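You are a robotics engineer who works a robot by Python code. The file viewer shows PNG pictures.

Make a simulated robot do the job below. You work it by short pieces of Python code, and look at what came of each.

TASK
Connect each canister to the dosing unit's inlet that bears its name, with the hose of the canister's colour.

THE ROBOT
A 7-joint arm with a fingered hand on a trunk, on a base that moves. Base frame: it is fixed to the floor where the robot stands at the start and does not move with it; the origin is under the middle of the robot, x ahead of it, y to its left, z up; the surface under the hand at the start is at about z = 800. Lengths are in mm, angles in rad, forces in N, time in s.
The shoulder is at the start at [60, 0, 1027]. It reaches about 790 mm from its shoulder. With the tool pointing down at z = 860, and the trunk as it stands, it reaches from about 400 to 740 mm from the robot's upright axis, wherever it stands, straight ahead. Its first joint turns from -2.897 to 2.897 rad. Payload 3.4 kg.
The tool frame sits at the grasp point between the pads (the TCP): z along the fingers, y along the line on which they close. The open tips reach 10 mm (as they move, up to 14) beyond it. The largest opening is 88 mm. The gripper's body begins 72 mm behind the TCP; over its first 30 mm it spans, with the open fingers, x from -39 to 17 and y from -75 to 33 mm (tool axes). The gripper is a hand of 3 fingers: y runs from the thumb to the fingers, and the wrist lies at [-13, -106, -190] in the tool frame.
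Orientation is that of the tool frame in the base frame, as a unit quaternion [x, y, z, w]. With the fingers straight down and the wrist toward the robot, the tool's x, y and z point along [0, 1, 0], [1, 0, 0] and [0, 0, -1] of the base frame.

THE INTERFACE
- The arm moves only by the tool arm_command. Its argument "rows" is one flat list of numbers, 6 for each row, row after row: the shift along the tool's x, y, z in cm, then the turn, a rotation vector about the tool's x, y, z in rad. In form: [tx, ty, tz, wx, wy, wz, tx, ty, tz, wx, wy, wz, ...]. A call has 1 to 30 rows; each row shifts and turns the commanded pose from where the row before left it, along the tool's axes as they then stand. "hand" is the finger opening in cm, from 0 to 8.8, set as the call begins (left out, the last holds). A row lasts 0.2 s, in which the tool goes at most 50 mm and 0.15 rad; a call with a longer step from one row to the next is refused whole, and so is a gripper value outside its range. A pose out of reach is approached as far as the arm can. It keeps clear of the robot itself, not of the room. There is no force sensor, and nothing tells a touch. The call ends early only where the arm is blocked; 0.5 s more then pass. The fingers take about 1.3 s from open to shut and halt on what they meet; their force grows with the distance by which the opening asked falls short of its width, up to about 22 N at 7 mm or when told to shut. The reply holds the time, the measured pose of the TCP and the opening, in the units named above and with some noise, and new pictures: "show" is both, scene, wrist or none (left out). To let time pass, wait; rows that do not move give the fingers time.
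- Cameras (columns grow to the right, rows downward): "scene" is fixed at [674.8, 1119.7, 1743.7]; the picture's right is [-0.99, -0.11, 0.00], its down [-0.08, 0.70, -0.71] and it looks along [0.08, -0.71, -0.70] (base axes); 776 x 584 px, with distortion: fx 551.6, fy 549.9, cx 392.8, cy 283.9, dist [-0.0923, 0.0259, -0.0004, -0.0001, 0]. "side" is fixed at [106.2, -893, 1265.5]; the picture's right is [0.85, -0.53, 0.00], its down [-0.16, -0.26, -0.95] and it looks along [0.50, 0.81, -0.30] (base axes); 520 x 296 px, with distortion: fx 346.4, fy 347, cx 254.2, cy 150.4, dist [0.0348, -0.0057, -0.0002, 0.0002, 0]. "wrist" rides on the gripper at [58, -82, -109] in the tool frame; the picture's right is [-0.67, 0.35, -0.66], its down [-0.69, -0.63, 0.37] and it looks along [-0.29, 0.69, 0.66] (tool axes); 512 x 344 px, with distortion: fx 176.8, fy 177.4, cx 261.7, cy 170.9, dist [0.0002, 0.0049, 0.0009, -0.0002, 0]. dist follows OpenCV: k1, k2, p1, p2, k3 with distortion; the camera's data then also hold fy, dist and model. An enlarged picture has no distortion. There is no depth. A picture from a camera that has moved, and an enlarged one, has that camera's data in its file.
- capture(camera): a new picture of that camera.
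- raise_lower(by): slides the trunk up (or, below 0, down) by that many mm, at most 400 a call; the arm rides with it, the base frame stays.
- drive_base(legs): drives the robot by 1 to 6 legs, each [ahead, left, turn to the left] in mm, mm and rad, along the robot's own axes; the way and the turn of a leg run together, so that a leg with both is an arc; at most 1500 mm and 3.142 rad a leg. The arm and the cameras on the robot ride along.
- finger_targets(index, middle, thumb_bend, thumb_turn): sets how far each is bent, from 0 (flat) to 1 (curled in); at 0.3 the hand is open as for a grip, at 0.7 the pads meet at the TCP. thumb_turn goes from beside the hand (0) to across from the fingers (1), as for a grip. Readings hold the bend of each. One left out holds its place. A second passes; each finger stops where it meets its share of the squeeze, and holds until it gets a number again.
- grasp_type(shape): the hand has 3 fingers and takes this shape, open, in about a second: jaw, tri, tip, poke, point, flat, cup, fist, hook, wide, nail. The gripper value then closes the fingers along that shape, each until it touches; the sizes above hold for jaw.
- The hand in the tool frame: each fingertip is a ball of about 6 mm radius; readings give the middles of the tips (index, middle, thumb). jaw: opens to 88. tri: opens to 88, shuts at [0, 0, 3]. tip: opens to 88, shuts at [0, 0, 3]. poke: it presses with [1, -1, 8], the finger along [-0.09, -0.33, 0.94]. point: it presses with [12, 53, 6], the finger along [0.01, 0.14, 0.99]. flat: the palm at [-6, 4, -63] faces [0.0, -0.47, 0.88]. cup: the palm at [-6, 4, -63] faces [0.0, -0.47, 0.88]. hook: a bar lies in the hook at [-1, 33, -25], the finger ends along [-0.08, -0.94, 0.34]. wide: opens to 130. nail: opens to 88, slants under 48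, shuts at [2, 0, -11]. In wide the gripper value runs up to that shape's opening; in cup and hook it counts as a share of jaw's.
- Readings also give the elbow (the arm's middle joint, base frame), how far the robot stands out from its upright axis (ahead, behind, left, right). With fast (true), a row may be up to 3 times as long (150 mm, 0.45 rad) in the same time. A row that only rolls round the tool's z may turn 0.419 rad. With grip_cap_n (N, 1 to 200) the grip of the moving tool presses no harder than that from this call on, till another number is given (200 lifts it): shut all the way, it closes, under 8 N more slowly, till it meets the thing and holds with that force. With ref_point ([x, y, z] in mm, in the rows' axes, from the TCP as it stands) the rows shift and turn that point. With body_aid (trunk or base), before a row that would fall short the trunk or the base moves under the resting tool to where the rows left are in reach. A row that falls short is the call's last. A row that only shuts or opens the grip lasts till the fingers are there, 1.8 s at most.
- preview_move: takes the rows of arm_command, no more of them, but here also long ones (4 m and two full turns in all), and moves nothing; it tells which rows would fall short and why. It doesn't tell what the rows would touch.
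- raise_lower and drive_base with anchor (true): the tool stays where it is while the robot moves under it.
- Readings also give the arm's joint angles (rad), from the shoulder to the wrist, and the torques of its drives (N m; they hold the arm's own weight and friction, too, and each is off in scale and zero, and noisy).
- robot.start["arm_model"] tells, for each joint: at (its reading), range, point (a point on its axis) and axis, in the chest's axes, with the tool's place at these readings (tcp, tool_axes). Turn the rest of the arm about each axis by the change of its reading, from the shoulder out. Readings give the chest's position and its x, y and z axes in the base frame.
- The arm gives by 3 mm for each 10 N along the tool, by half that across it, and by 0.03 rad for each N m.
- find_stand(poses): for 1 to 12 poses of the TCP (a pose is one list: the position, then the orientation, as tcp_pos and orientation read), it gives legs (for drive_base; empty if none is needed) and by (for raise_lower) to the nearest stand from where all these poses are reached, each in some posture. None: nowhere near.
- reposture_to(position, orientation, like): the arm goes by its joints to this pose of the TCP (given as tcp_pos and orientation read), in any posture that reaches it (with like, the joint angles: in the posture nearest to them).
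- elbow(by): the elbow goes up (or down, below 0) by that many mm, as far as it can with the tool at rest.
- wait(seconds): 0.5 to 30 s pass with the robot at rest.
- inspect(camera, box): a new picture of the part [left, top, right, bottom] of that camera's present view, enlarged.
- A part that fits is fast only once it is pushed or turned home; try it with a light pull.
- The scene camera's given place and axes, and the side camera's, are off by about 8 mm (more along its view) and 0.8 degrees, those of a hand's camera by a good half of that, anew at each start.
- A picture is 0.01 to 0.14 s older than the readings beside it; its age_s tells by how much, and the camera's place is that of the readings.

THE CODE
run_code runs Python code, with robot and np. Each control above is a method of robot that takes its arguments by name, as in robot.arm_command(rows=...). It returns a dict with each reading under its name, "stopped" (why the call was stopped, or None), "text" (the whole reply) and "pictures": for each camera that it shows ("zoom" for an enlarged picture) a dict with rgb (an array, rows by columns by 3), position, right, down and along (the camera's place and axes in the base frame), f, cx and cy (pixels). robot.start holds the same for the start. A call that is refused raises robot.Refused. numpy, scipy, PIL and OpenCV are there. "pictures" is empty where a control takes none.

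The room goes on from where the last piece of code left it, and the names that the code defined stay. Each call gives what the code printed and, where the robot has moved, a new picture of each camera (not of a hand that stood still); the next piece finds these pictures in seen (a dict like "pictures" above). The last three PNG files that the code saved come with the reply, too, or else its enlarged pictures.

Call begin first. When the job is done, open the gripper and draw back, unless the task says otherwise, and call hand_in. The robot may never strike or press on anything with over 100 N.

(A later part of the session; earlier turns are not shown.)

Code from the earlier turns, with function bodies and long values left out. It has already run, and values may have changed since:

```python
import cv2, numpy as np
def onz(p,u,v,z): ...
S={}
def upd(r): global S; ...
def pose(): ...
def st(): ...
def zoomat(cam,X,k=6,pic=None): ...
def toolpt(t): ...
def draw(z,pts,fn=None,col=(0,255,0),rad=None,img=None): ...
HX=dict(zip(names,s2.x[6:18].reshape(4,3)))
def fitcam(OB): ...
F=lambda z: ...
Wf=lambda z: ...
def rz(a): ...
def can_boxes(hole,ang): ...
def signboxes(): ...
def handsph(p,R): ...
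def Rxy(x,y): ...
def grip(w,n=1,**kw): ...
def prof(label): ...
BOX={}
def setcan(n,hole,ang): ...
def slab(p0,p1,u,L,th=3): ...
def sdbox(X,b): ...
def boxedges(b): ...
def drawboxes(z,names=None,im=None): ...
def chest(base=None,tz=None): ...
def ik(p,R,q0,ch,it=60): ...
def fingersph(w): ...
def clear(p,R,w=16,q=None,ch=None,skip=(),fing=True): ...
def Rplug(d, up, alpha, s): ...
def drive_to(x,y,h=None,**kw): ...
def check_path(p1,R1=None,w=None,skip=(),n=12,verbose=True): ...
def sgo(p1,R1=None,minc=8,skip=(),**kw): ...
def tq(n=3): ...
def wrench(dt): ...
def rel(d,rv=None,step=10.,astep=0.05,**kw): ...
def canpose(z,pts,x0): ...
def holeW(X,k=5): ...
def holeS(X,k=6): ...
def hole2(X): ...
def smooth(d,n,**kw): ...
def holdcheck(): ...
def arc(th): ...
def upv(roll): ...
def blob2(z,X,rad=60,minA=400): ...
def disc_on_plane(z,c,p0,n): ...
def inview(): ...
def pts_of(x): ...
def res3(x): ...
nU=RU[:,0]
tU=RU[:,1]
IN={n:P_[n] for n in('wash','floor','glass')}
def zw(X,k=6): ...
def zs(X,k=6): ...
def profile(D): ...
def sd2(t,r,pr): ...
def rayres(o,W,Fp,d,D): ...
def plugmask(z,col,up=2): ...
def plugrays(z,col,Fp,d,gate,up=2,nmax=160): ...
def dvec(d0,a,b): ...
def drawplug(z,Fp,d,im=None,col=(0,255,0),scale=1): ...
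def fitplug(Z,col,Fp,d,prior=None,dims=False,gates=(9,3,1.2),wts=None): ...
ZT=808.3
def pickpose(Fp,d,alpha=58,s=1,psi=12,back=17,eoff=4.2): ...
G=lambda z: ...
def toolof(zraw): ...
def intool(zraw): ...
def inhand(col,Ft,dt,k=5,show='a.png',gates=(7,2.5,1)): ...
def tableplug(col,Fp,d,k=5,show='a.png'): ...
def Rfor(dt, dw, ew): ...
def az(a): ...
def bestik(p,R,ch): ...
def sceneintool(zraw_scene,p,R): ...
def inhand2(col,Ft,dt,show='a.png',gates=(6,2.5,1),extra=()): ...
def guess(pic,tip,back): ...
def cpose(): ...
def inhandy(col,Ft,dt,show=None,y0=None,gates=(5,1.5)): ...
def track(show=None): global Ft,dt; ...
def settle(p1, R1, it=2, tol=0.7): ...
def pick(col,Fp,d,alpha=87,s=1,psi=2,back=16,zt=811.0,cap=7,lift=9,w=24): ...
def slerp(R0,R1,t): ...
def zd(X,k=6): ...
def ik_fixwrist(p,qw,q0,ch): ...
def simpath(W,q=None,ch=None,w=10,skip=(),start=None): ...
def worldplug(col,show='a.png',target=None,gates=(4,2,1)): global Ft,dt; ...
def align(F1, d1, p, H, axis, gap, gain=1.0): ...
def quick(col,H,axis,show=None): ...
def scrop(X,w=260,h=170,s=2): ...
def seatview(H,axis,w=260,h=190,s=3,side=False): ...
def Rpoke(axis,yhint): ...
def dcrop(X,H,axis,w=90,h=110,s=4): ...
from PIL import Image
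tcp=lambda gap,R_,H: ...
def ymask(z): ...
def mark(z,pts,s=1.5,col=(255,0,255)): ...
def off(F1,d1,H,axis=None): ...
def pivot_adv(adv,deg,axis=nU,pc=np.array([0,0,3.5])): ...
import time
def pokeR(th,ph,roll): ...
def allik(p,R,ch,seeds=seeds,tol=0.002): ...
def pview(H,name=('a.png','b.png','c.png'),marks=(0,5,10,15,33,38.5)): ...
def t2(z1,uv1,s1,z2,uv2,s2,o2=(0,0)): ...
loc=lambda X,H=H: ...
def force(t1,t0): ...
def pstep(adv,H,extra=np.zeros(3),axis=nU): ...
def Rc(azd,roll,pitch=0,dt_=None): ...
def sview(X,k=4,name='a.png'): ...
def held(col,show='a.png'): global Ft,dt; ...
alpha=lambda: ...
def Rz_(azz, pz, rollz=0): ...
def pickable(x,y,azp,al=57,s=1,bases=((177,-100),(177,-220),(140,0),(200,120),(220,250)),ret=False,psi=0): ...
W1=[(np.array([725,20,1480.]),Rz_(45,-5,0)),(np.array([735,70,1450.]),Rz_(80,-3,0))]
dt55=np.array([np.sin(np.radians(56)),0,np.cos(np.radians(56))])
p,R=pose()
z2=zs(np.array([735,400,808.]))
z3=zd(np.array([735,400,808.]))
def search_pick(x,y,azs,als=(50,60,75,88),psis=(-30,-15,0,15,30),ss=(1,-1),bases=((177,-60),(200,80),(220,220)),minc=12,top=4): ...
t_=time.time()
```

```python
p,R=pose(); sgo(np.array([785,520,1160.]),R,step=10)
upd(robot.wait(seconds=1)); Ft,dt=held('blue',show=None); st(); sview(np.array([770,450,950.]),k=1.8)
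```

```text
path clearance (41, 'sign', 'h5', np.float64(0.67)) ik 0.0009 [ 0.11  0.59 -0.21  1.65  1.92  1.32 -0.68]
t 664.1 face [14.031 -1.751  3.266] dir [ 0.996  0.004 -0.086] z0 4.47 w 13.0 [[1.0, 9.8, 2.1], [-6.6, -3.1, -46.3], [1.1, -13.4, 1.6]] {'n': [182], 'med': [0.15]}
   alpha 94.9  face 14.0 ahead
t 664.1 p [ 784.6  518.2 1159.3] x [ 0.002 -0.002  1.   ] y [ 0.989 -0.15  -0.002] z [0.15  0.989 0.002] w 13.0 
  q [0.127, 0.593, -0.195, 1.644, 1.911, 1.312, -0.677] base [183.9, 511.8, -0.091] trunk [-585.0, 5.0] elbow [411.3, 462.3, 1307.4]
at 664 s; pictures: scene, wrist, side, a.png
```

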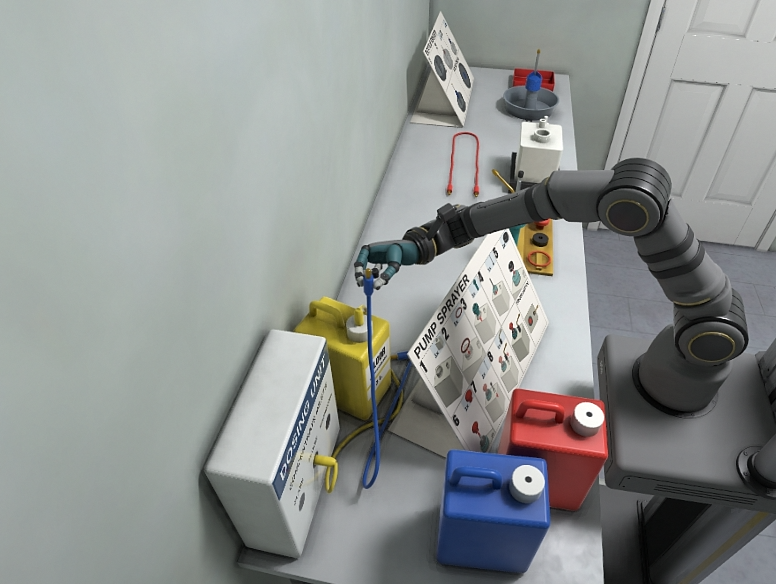

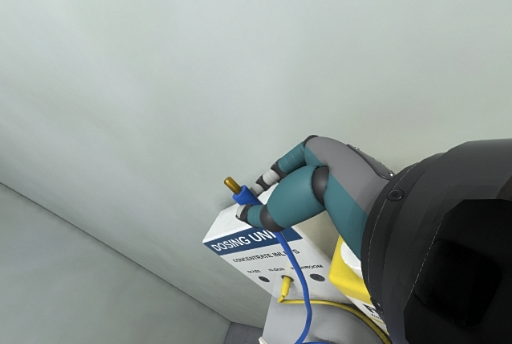

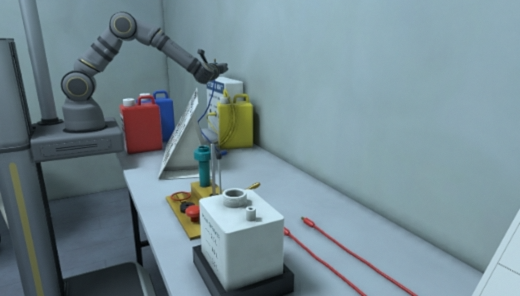

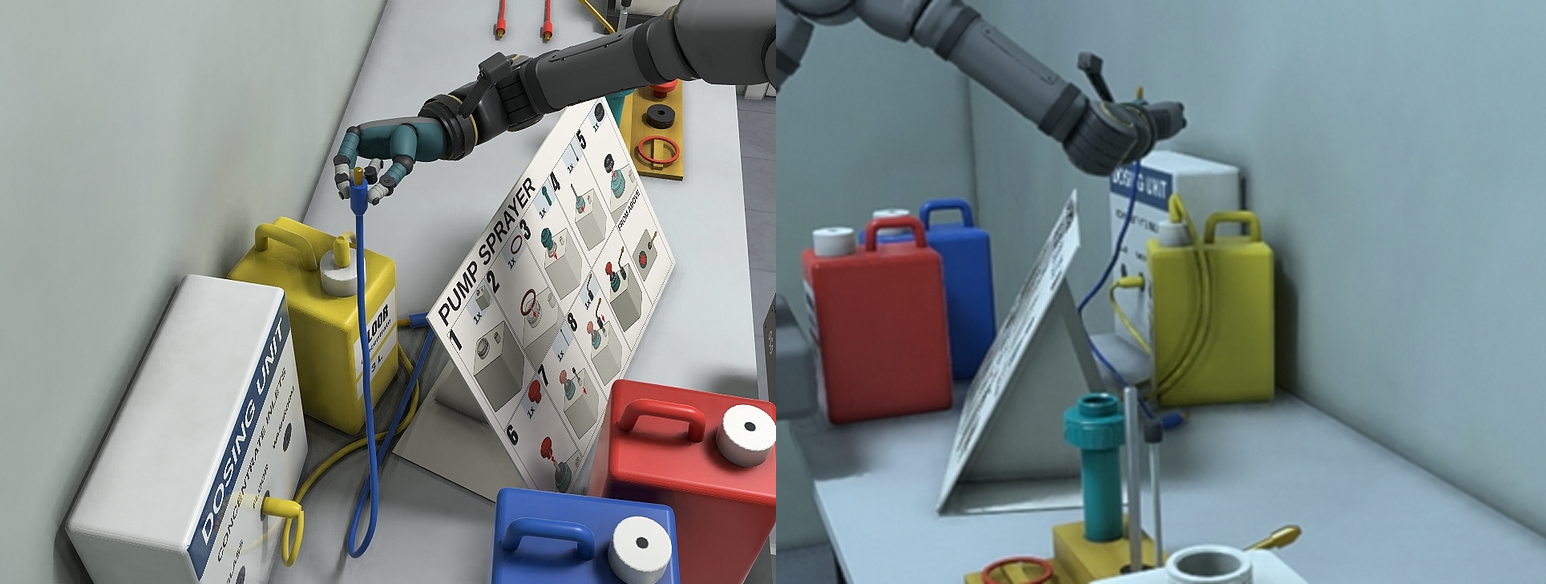

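```python
print(onz(z2,342,245,ZT),onz(z2,300,252,ZT))
for x,y,azs in ((780,150,(-90,-75)),(770,230,(-90,-75,-60)),(760,300,(-90,-60,-30))):
  for a_ in azs:
    o=search_pick(x,y,(a_,),ss=(-1,),als=(60,75,88),psis=(-20,-10,0,10,20))
    print(x,y,a_,len(o))
    for o_ in o[:3]: print('  ',o_)
```

```text
[753.73  381.022 808.3  ] [768.74  385.852 808.3  ]
780 150 -90 6
   (54, -90, -1, 88, -20, (220, 220), array([ 0.16,  0.97,  0.18,  1.43, -0.29,  0.46,  0.06]), (54, 'sign', 'fore0.5'))
   (42, -90, -1, 75, -20, (220, 220), array([-0.08,  0.96, -0.03,  1.46, -0.43,  0.44,  0.22]), (42, 'sign', 'fore0.5'))
   (41, -90, -1, 88, -10, (220, 220), array([ 0.08,  0.89,  0.05,  1.63, -0.03,  0.15, -0.14]), (41, 'sign', 'fore0.6'))
780 150 -75 8
   (58, -75, -1, 88, -20, (200, 80), array([-0.15,  1.04,  0.15,  1.29, -0.23,  0.52,  0.02]), (58, 'sign', 'fore0.5'))
   (49, -75, -1, 88, -10, (200, 80), array([-0.18,  0.95,  0.08,  1.52, -0.13,  0.21, -0.04]), (49, 'sign', 'fore0.5'))
   (43, -75, -1, 75, -20, (220, 220), array([-0.01,  0.93,  0.04,  1.53, -0.39,  0.35, -0.11]), (43, 'sign', 'fore0.5'))
770 230 -90 3
   (38, -90, -1, 88, -20, (220, 220), array([-0.07,  0.93,  0.09,  1.51, -0.28,  0.42,  0.25]), (38, 'sign', 'fore0.6'))
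   (20, -90, -1, 75, -20, (220, 220), array([-0.31,  0.95, -0.1 ,  1.48, -0.4 ,  0.47,  0.39]), (20, 'sign', 'fore0.6'))
   (15, -90, -1, 88, -10, (220, 220), array([-0.2 ,  0.86, -0.06,  1.7 , -0.17,  0.12,  0.23]), (15, 'sign', 'fore0.6'))
770 230 -75 3
   (41, -75, -1, 88, -20, (220, 220), array([ 0.02,  0.93,  0.19,  1.52, -0.24,  0.41, -0.08]), (41, 'sign', 'fore0.6'))
   (22, -75, -1, 88, -10, (220, 220), array([ 0.01,  0.86,  0.13,  1.7 ,  0.03,  0.12, -0.34]), (22, 'sign', 'fore0.6'))
   (19, -75, -1, 75, -20, (220, 220), array([-0.27,  0.91, -0.07,  1.56, -0.35,  0.36,  0.07]), (19, 'sign', 'fore0.6'))
770 230 -60 5
   (43, -60, -1, 88, -20, (220, 220), array([ 0.11,  0.95,  0.28,  1.51, -0.21,  0.44, -0.42]), (43, 'sign', 'fore0.5'))
   (30, -60, -1, 88, -10, (220, 220), array([ 0.19,  0.89,  0.31,  1.68,  0.08,  0.19, -0.75]), (30, 'sign', 'fore0.6'))
   (20, -60, -1, 75, -20, (220, 220), array([-0.17,  0.88,  0.02,  1.62, -0.29,  0.28, -0.29]), (20, 'sign', 'fore0.6'))
760 300 -90 1
   (14, -90, -1, 88, -20, (220, 220), array([-0.29,  0.93,  0.01,  1.51, -0.24,  0.43,  0.39]), (14, 'sign', 'fore0.6'))
760 300 -60 1
   (21, -60, -1, 88, -20, (220, 220), array([-0.11,  0.93,  0.2 ,  1.53, -0.18,  0.41, -0.27]), (21, 'sign', 'fore0.6'))
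760 300 -30 4
   (31, -30, -1, 88, -20, (220, 220), array([ 0.05,  0.97,  0.37,  1.5 , -0.15,  0.52, -0.9 ]), (31, 'sign', 'fore0.6'))
   (28, -30, -1, 88, -10, (220, 220), array([ 0.26,  0.99,  0.53,  1.61, -0.08,  0.37, -1.08]), (28, 'sign', 'fore0.6'))
   (25, -30, -1, 88, 0, (200, 80), array([ 0.02,  1.11,  0.57,  1.46, -0.  ,  0.22, -0.99]), (25, 'sign', 'fore0.5'))
at 664 s; pictures: none, as the robot has not moved
```

```python
p,R=pose(); sgo(np.array([785,520,1380.]),R,step=14)
drive_to(180,330,-0.088); upd(robot.wait(seconds=1)); Ft,dt=held('blue',show=None); sview(np.array([770,350,950.]),k=1.8,name='b.png')
drive_to(180,200,-0.088); upd(robot.wait(seconds=1)); Ft,dt=held('blue',show=None); st(); sview(np.array([770,300,950.]),k=1.8)
```

```text
path clearance (58, 'sign', 'h5', np.float64(0.08)) ik 0.0 [ 0.1   0.38 -0.25  1.23  1.67  1.21 -0.03]
base [179.1, 334.1, -0.088] tcp [783.1, 343.2, 1381.1]
t 670.9 face [13.995 -1.791  3.626] dir [ 0.999  0.001 -0.041] z0 4.21 w 13.0 [[1.0, 9.8, 2.1], [-6.6, -3.1, -46.3], [1.1, -13.4, 1.6]] {'n': [184], 'med': [0.11]}
   alpha 92.4  face 14.0 ahead
base [181.4, 196.6, -0.095] tcp [781.7, 206.9, 1381.0]
t 676.2 face [13.957 -1.793  3.963] dir [ 1.     0.001 -0.014] z0 4.15 w 13.0 [[1.0, 9.8, 2.1], [-6.6, -3.1, -46.3], [1.1, -13.4, 1.6]] {'n': [184], 'med': [0.12]}
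   alpha 90.8  face 13.9 ahead
t 676.2 p [ 780.   207.6 1380.1] x [0. 0. 1.] y [ 0.99  -0.144  0.   ] z [ 0.144  0.99  -0.   ] w 13.0 
  q [0.119, 0.382, -0.222, 1.222, 1.662, 1.196, -0.023] base [181.4, 196.7, -0.095] trunk [-585.0, 5.0] elbow [366.0, 157.9, 1341.8]
at 677 s; pictures: scene, wrist, side, b.png, a.png
```

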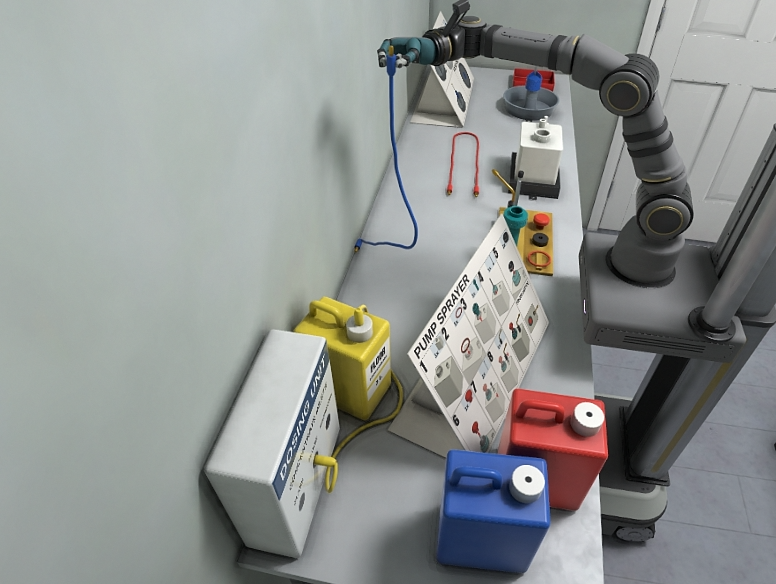

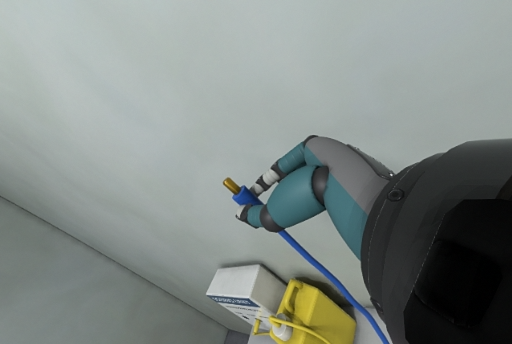

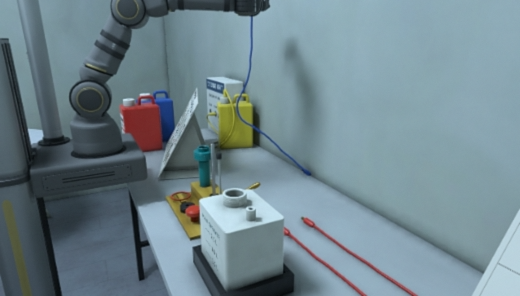

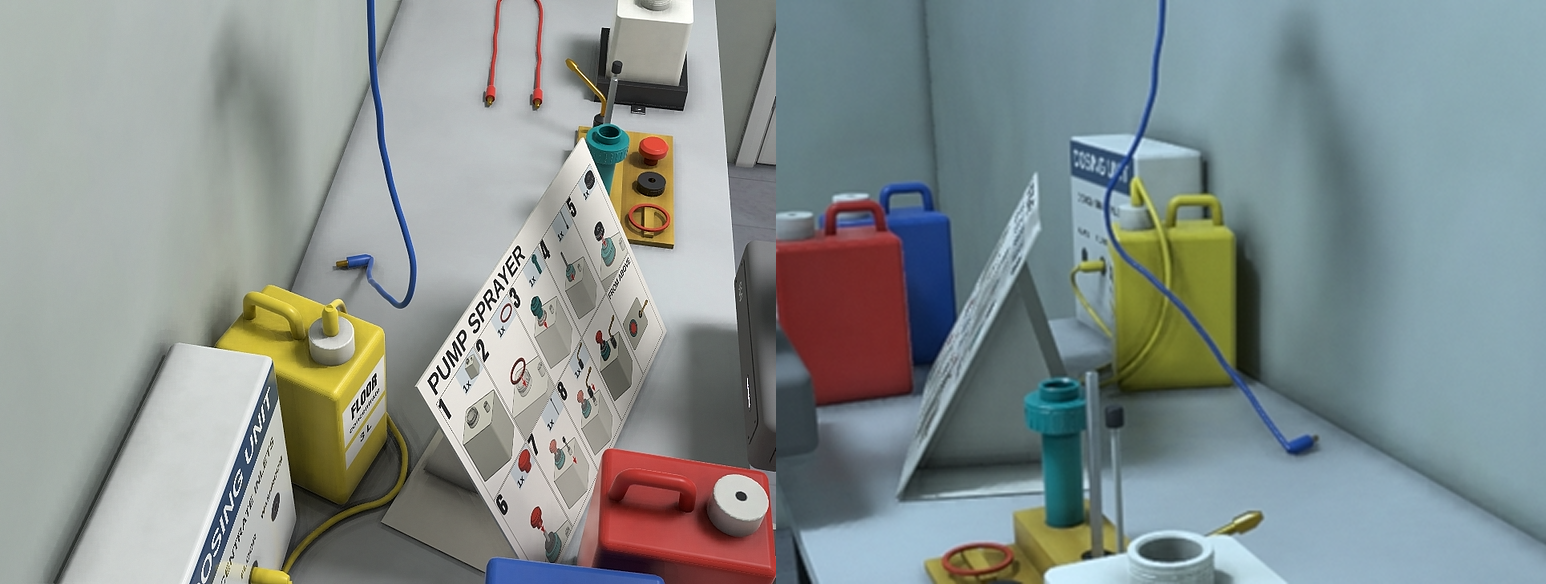

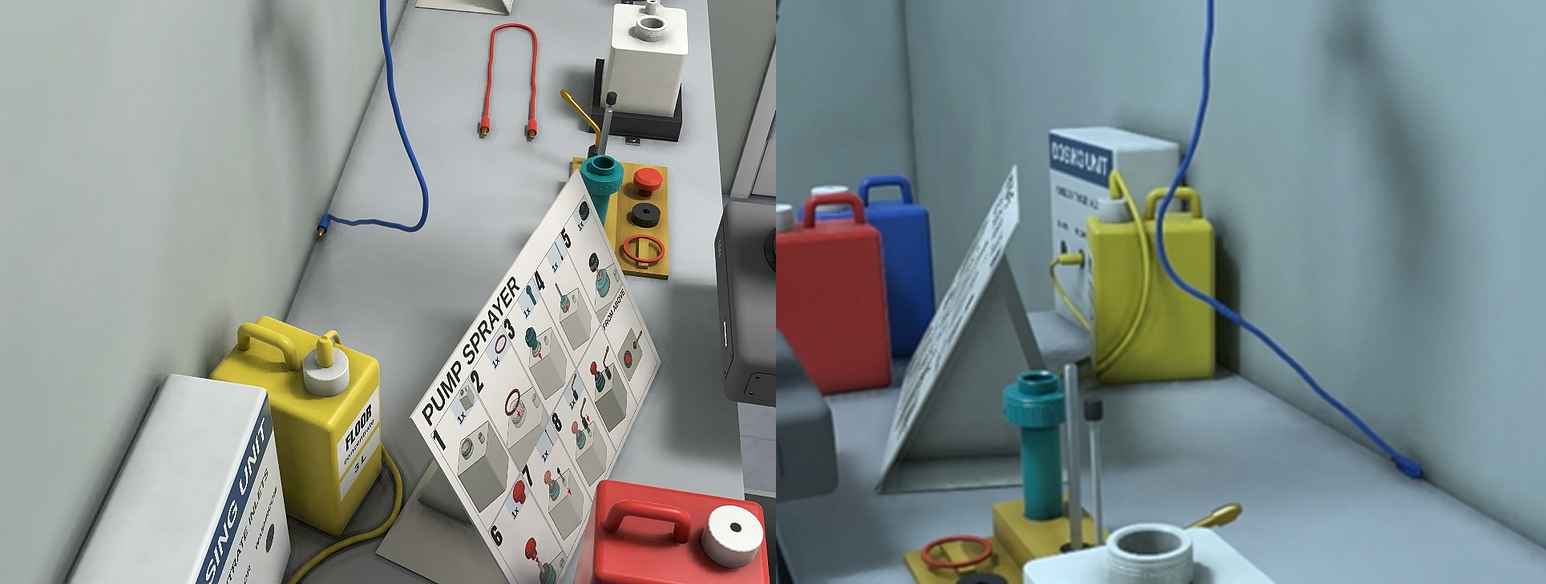

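```python
ch_=chest((181,197,-0.095),1111.)
W=[(np.array([800,290,1250.]),Rz_(80,-15,0)),(np.array([800,350,1130.]),Rz_(78,-35,0)),(np.array([795,380,1085.]),Rz_(76,-45,0))]
q=simpath(W)
for by in (250,300,350,400,450,512):
    chb=chest((181,by,-0.09),1111.); print(by,clear(W[-1][0]+[0,by-197,0],W[-1][1],w=12,q=q,ch=chb))
```

```text
[ 800.  290. 1250.] [-0.07  0.35 -0.17  1.52  1.6   0.91 -0.38] elbow [ 362.  185. 1345.] (85, 'wall', 'h0') 0.001
[ 800.  350. 1130.] [-0.25  0.39 -0.14  1.66  1.48  0.54 -0.54] elbow [ 371.  210. 1340.] (86, 'wall', 'h0') 0.0
[ 795.  380. 1085.] [-0.4   0.42 -0.16  1.68  1.32  0.34 -0.42] elbow [ 374.  230. 1336.] (90, 'yellow', 'f1') 0.0
250 [(56, 'yellow_cap', 'f1'), (61, 'yellow_handle', 'f1'), (71, 'yellow', 'f1')]
300 [(44, 'yellow_handle', 'f4'), (45, 'yellow_cap', 'f1'), (70, 'yellow', 'f1')]
350 [(45, 'unit', 'f0'), (46, 'yellow_cap', 'f1'), (56, 'yellow_handle', 'f7')]
400 [(28, 'unit', 'f4'), (56, 'sign', 'f5'), (68, 'yellow_cap', 'f4')]
450 [(28, 'unit', 'f7'), (59, 'sign', 'h6'), (98, 'yellow_cap', 'f10')]
512 [(33, 'unit', 'f7'), (69, 'sign', 'h3'), (129, 'wall', 'f7')]
at 677 s; pictures: none, as the robot has not moved
```

```python
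RU=np.stack([nU,tU,[0,0,1.]],1)
BOX['yplug']=(HX['yellow']+[0,0,18],np.eye(3),np.array([9,9,19.]))
BOX['yplug2']=(IN['floor']-18*nU,RU,np.array([18,9,9.]))
W=[(np.array([795,290,1250.]),Rz_(80,-15,0)),(np.array([785,350,1130.]),Rz_(78,-35,0)),(np.array([768,380,1090.]),Rz_(76,-45,0))]
for p_,R_ in W:
    sgo(p_,R_,step=10,astep=0.05); Ft,dt=held('blue',show='b.png')
upd(robot.wait(seconds=1)); st(); sview(np.array([770,300,950.]),k=1.8)
```

```text
path clearance (89, 'wall', 'f7', np.float64(1.0)) ik 0.001 [-0.07  0.33 -0.17  1.55  1.6   0.91 -0.39]
t 680.4 face [13.983 -1.763  3.351] dir [ 0.998  0.003 -0.063] z0 4.24 w 13.0 [[1.0, 9.8, 2.1], [-6.6, -3.1, -46.3], [1.1, -13.4, 1.6]] {'n': [181], 'med': [0.11]}
   alpha 93.6  face 13.9 ahead
path clearance (90, 'wall', 'f7', np.float64(0.08)) ik 0.0008 [-0.23  0.33 -0.11  1.74  1.51  0.53 -0.58]
t 684.0 face [14.222 -1.868  3.284] dir [ 0.999 -0.003 -0.053] z0 4.04 w 13.0 [[1.0, 9.8, 2.1], [-6.6, -3.1, -46.3], [1.1, -13.4, 1.6]] {'n': [177], 'med': [0.17]}
   alpha 93.0  face 14.2 ahead
path clearance (95, 'yplug', 'f0', np.float64(1.0)) ik 0.0007 [-0.36  0.32 -0.1   1.8   1.34  0.29 -0.47]
t 685.7 face [ 9.641 -1.798  3.479] dir [ 0.999  0.    -0.049] z0 3.95 w 13.0 [[1.0, 9.8, 2.1], [-6.6, -3.1, -46.3], [1.1, -13.4, 1.6]] {'n': [59], 'med': [0.08]}
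   alpha 92.8  face 9.6 ahead
   suspicious fit, kept old face distance
t 686.7 p [ 768.1  379.  1091. ] x [0.168 0.684 0.71 ] y [ 0.97  -0.241  0.003] z [ 0.173  0.689 -0.704] w 13.0 
  q [-0.349, 0.321, -0.087, 1.801, 1.361, 0.298, -0.49] base [181.4, 196.7, -0.095] trunk [-585.0, 5.0] elbow [352.0, 220.4, 1347.2]
at 687 s; pictures: scene, wrist, side, b.png, a.png
```

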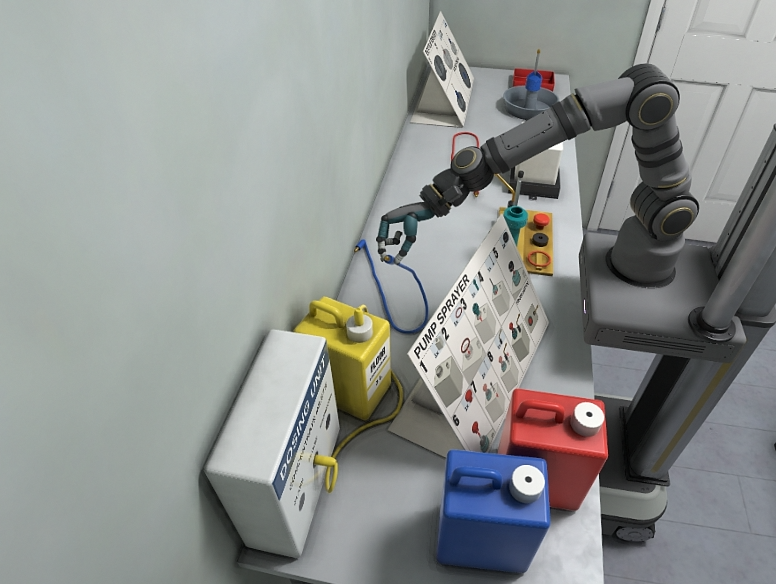

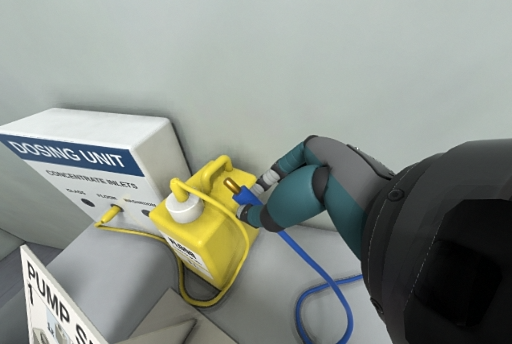

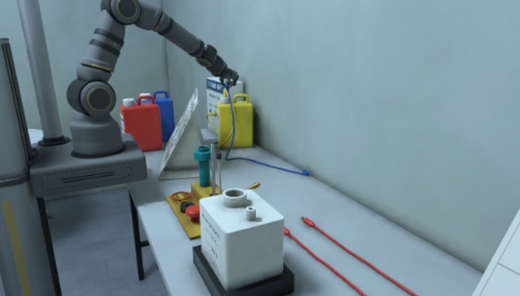

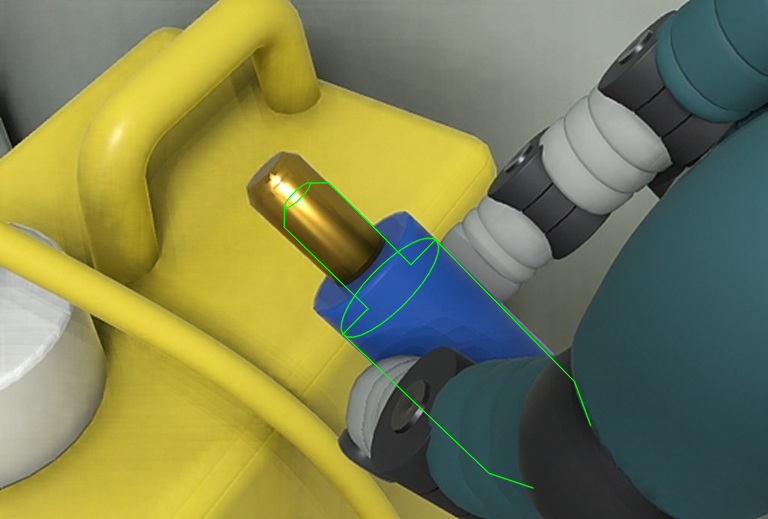

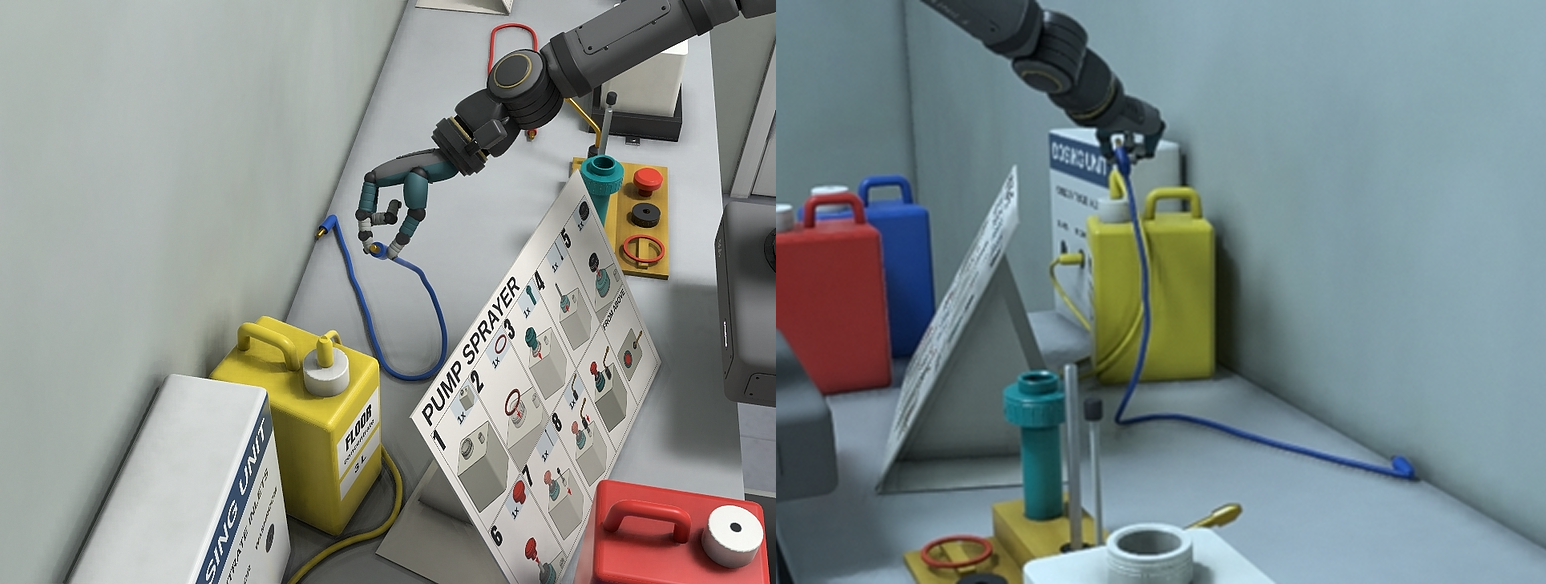

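```python
p,R=pose(); q=np.array(S['joint angles'])
for by in (250,300,330,360,400,450,512):
    chb=chest((181,by,-0.092),1111.); print(by,clear(p+[0,by-197,0],R,w=12,q=q,ch=chb))
drive_to(181,350,-0.092); Ft,dt=held('blue',show=None); st(); sview(np.array([770,350,950.]),k=1.8)
```

```text
250 [(50, 'yplug', 'f0'), (67, 'yellow_cap', 'f1'), (79, 'yellow', 'f1')]
300 [(26, 'yplug', 'f4'), (51, 'yellow_cap', 'f1'), (65, 'sign', 'f5')]
330 [(22, 'yplug', 'f4'), (53, 'yellow_cap', 'f1'), (56, 'sign', 'f5')]
360 [(31, 'yplug', 'f7'), (47, 'sign', 'f2'), (57, 'yellow_cap', 'f4')]
400 [(40, 'sign', 'f5'), (55, 'unit', 'f4'), (55, 'yplug', 'f7')]
450 [(55, 'unit', 'f7'), (56, 'sign', 'h6'), (88, 'yplug', 'h0')]
512 [(60, 'unit', 'f7'), (71, 'sign', 'h2'), (128, 'blue_handle', 'f5')]
base [178.5, 346.3, -0.085] tcp [766.4, 532.6, 1090.4]
t 688.4 face [14.313 -1.664  3.651] dir [ 1.     0.01  -0.005] z0 3.72 w 13.0 [[1.0, 9.8, 2.1], [-6.6, -3.1, -46.3], [1.1, -13.4, 1.6]] {'n': [207], 'med': [0.13]}
   alpha 90.3  face 14.3 ahead
t 688.4 p [ 766.4  532.6 1090.4] x [0.166 0.686 0.709] y [ 0.971 -0.239  0.004] z [ 0.172  0.687 -0.706] w 13.0 
  q [-0.351, 0.321, -0.087, 1.801, 1.361, 0.297, -0.489] base [178.5, 346.3, -0.085] trunk [-585.0, 5.0] elbow [350.3, 372.1, 1346.7]
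at 688 s; pictures: scene, wrist, side, a.png
```

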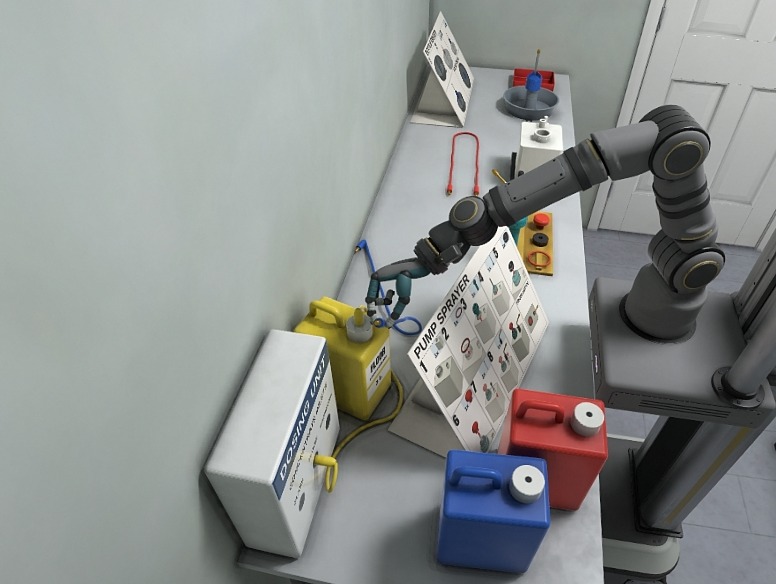

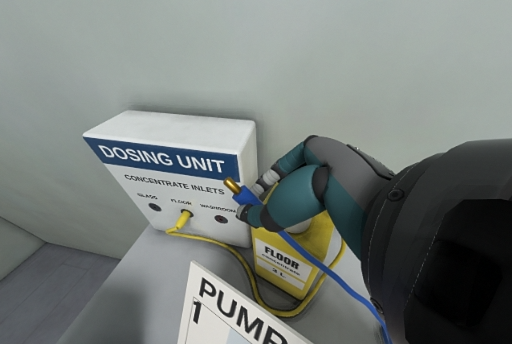

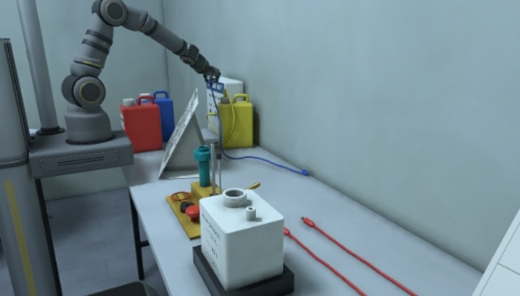

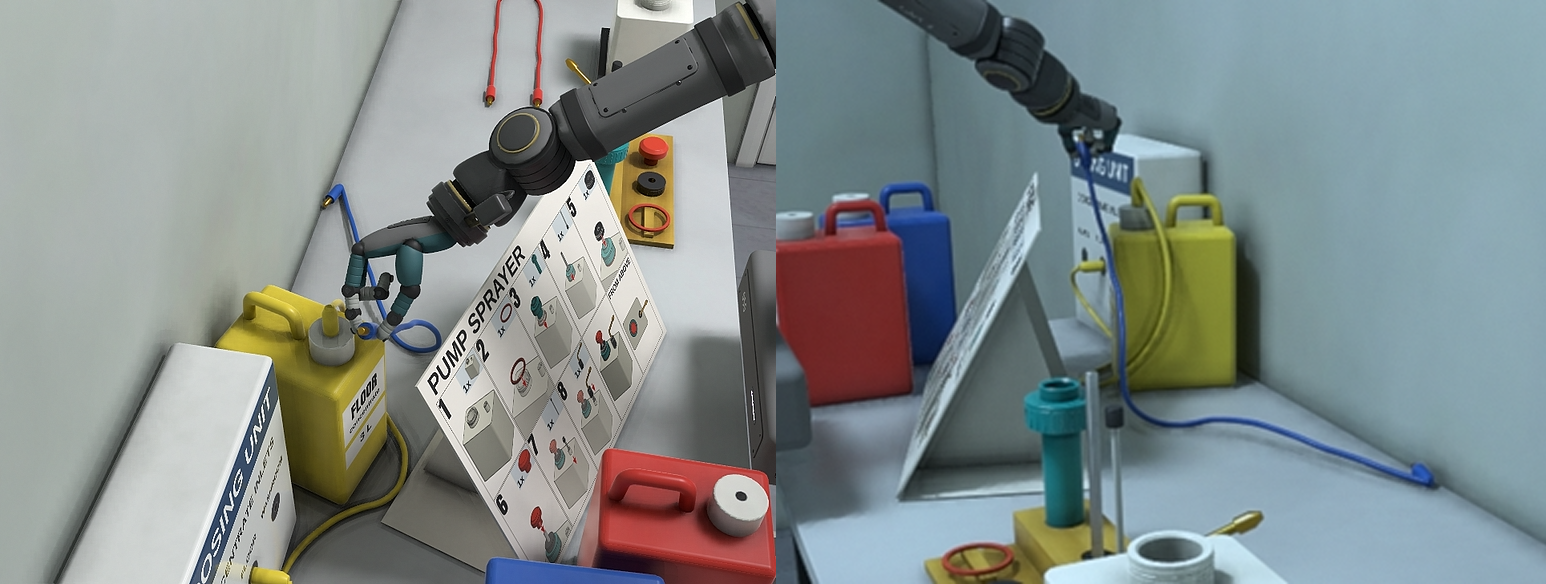

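```python
drive_to(181,430,-0.09); Ft,dt=held('blue',show=None); sview(np.array([770,350,950.]),k=1.6,name='b.png')
drive_to(181,510,-0.09); Ft,dt=held('blue',show=None); st(); sview(np.array([770,400,950.]),k=1.6)
```

```text
base [181.2, 431.4, -0.092] tcp [768.8, 613.3, 1089.6]
t 689.8 face [14.252 -1.736  3.039] dir [ 0.998  0.005 -0.062] z0 3.93 w 13.0 [[1.0, 9.8, 2.1], [-6.6, -3.1, -46.3], [1.1, -13.4, 1.6]] {'n': [188], 'med': [0.12]}
   alpha 93.6  face 14.2 ahead
base [180.6, 509.8, -0.09] tcp [768.0, 691.5, 1089.8]
t 691.2 face [14.087 -1.827  3.182] dir [ 0.999 -0.002 -0.05 ] z0 3.88 w 13.0 [[1.0, 9.8, 2.1], [-6.6, -3.1, -46.3], [1.1, -13.4, 1.6]] {'n': [185], 'med': [0.09]}
   alpha 92.8  face 14.1 ahead
t 691.2 p [ 768.   691.5 1089.8] x [0.169 0.684 0.709] y [ 0.971 -0.241  0.002] z [ 0.172  0.688 -0.705] w 13.0 
  q [-0.351, 0.321, -0.087, 1.801, 1.361, 0.297, -0.49] base [180.6, 509.8, -0.09] trunk [-585.0, 5.0] elbow [352.6, 532.0, 1346.9]
at 691 s; pictures: scene, wrist, side, b.png, a.png
```

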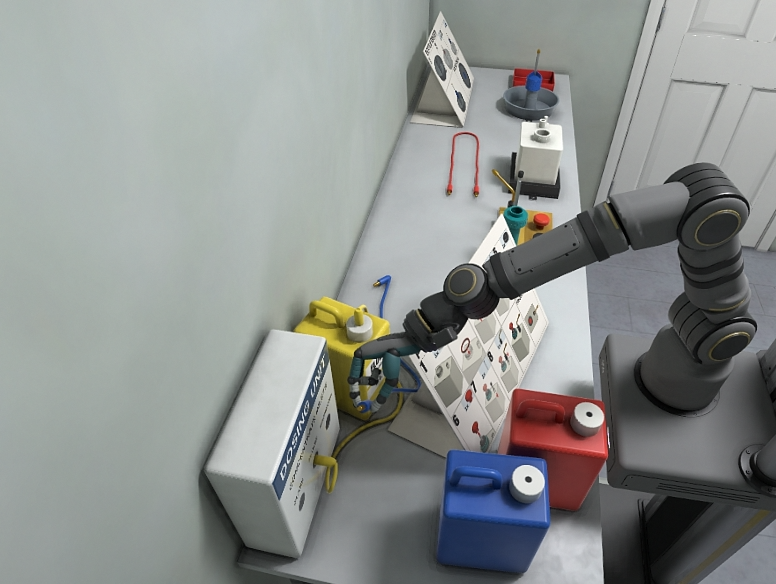

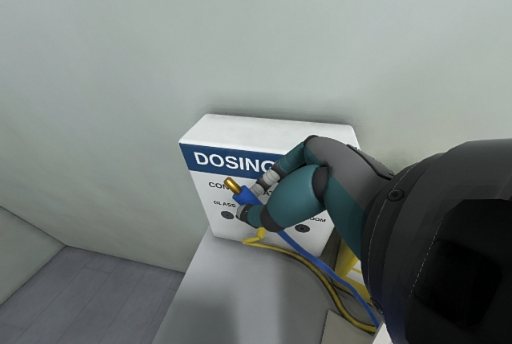

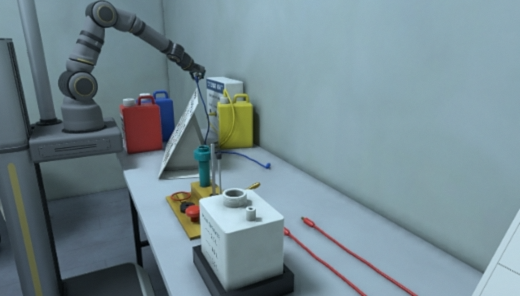

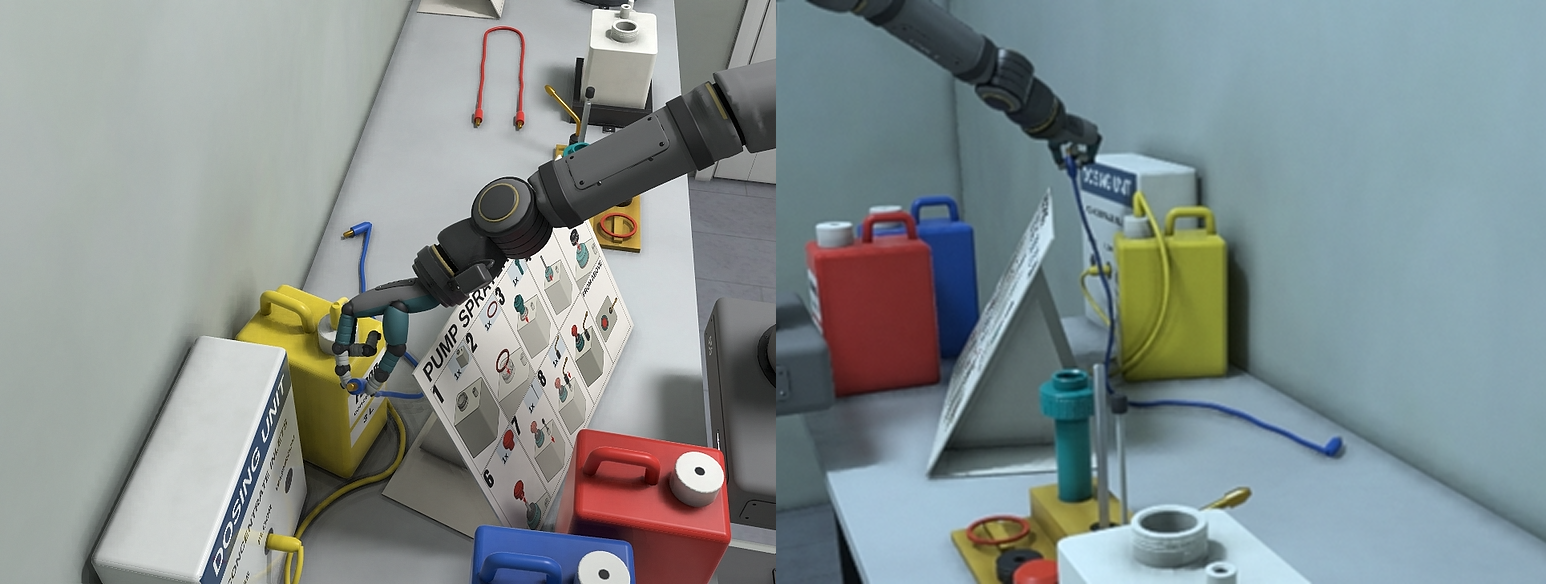

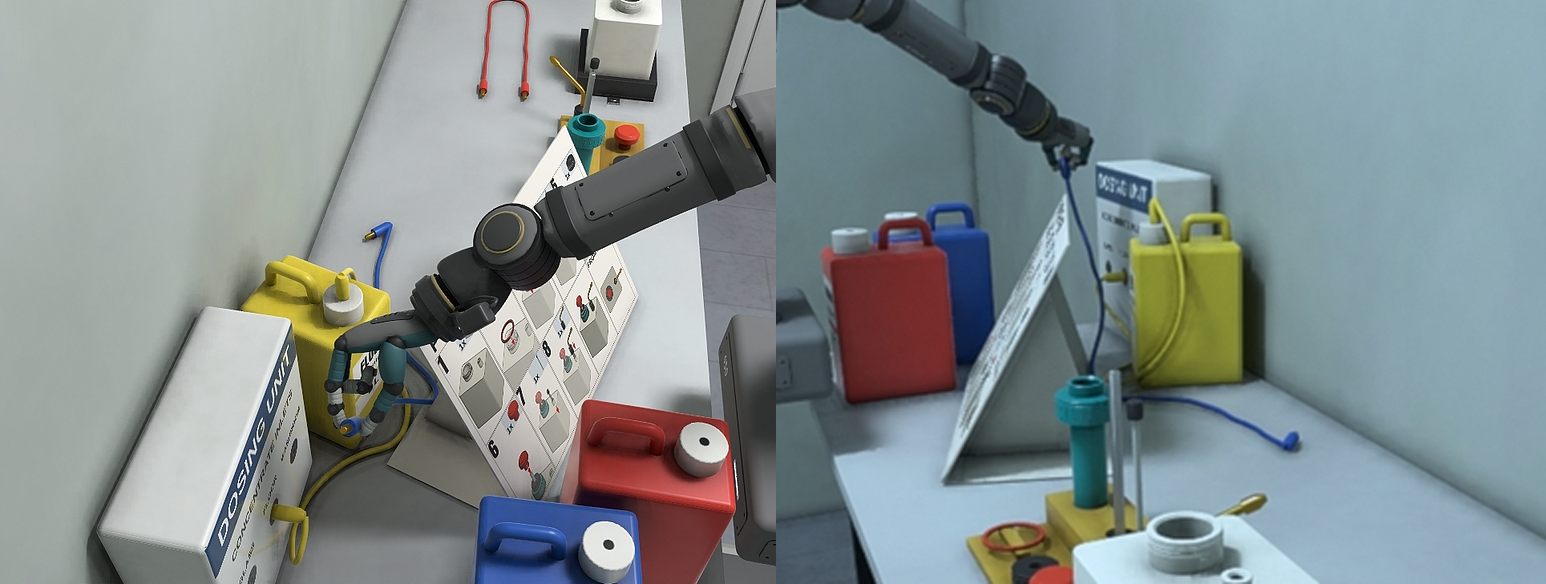

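```python
H=IN['glass']; p,R=pose()
Rg=Rfor(dt55,nU,upv(-55)); pg=H-40*nU-Rg@(np.array([0,-2,3.5])+30.5*dt55)
W3=[(np.array([778,715,1070.]),slerp(R,Rg,0.35)),(np.array([785,745,1030.]),slerp(R,Rg,0.7)),(np.array([790,765,980.]),Rg),(pg,Rg)]
q=simpath(W3)
```

```text
[ 778.  715. 1070.] [-0.83  0.42 -0.52  1.75  0.92  0.27  0.65] elbow [ 352.  583. 1336.] (58, 'unit', 'f7') 0.001
[ 785.  745. 1030.] [-1.13  0.69 -0.85  1.6   0.87  0.48  1.47] elbow [ 356.  650. 1298.] (58, 'unit', 'f6') 0.001
[790. 765. 980.] [-1.13  0.9  -0.89  1.43  0.95  0.67  1.99] elbow [ 375.  679. 1256.] (42, 'blue_handle', 'h3') 0.0
[794. 771. 909.] [-1.05  1.03 -0.77  1.4   1.05  0.55  1.93] elbow [ 396.  686. 1223.] (14, 'blue_handle', 'h5') 0.0
at 691 s; pictures: none, as the robot has not moved
```

```python
def held(col,show='a.png',wide=False):
    global Ft,dt
    if S['width']<4: raise RuntimeError('plug lost')
    y0=0.5*(S['fingertips'][0][1]+S['fingertips'][2][1]); c=np.array([0,y0,3.5]); a0=(Ft-c)@dt
    pic=robot.capture(camera='wrist')['pictures']['wrist']; p,R=toolof(pic)
    zt=intool(zoomat('wrist',p+R@np.array([12,0,3.]),k=5,pic=Wf(pic)))
    pr=lambda F_,d_:[(F_[1]-F_[0]*d_[1]/d_[0]-y0)*5,d_[1]*40]
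    best=None; al0=np.arctan2(dt[0],dt[2])
    for da in ((0,-.2,.2,-.4,.4,-.6,.6) if wide else (0,)):
        d0=np.array([np.sin(al0+da),0,np.cos(al0+da)])
        try: F1,d1,i1=fitplug([zt],col,c+a0*d0,d0,gates=(5,1.5),prior=pr)
        except Exception as ex: continue
        sc_=i1['n'][0]-300*i1['med'][0]-30*max(0,abs((F1-c)@d1-a0)-1.5)
        if best is None or sc_>best[0]: best=(sc_,F1,d1,i1)
    _,F1,d1,i1=best; a1=(F1-c)@d1
    print('t',S['clock'],'alpha %.1f face %.1f z0 %.1f'%(np.degrees(np.arctan2(d1[0],d1[2])),a1,F1[2]-F1[0]*d1[2]/d1[0]),'w',S['width'],S['fingertips'][0],S['fingertips'][2],i1)
    if show: Image.fromarray(drawplug(zt,F1,d1,scale=1.5)).save(show)
    if abs(a1-a0)>2.5: print('   suspicious fit, kept old face distance'); F1=F1-(a1-a0)*d1
    return F1,d1
for p_,R_ in W3[:3]:
    sgo(p_,R_,step=10,astep=0.06); Ft,dt=held('blue',show='b.png',wide=True); print(np.round(S['joint angles'],2))
st(); sview(np.array([770,600,900.]),k=2.2)
```

```text
path clearance (57, 'unit', 'f7', np.float64(0.25)) ik 0.0001 [-0.83  0.42 -0.52  1.75  0.91  0.27  0.65]
t 693.8 alpha 90.0 face 14.0 z0 4.2 w 13.0 [1.0, 9.8, 2.1] [1.1, -13.4, 1.6] {'n': [177], 'med': [0.16]}
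[-0.82  0.42 -0.51  1.74  0.91  0.26  0.65]
path clearance (58, 'unit', 'f6', np.float64(0.08)) ik 0.0009 [-1.13  0.69 -0.84  1.6   0.87  0.48  1.48]
t 696.3 alpha 80.3 face 13.3 z0 3.9 w 13.0 [1.0, 9.8, 2.1] [0.5, -14.1, 1.9] {'n': [222], 'med': [0.18]}
[-1.11  0.7  -0.83  1.58  0.86  0.48  1.48]
path clearance (42, 'blue_handle', 'h3', np.float64(1.0)) ik 0.0004 [-1.12  0.9  -0.88  1.43  0.94  0.67  2.  ]
t 700.8 alpha 64.8 face 14.0 z0 4.4 w 10.2 [-0.2, 10.4, 3.5] [0.5, -14.1, 1.9] {'n': [223], 'med': [0.18]}
[-1.12  0.9  -0.88  1.43  0.93  0.67  2.01]
t 700.8 p [788.9 765.4 979.3] x [ 0.787 -0.527  0.32 ] y [-0.053 -0.575 -0.817] z [ 0.614  0.626 -0.48 ] w 10.2 
  q [-1.121, 0.895, -0.876, 1.431, 0.93, 0.67, 2.009] base [180.7, 509.8, -0.09] trunk [-585.0, 5.0] elbow [373.9, 676.0, 1254.4]
at 703 s; pictures: scene, wrist, side, b.png, a.png
```

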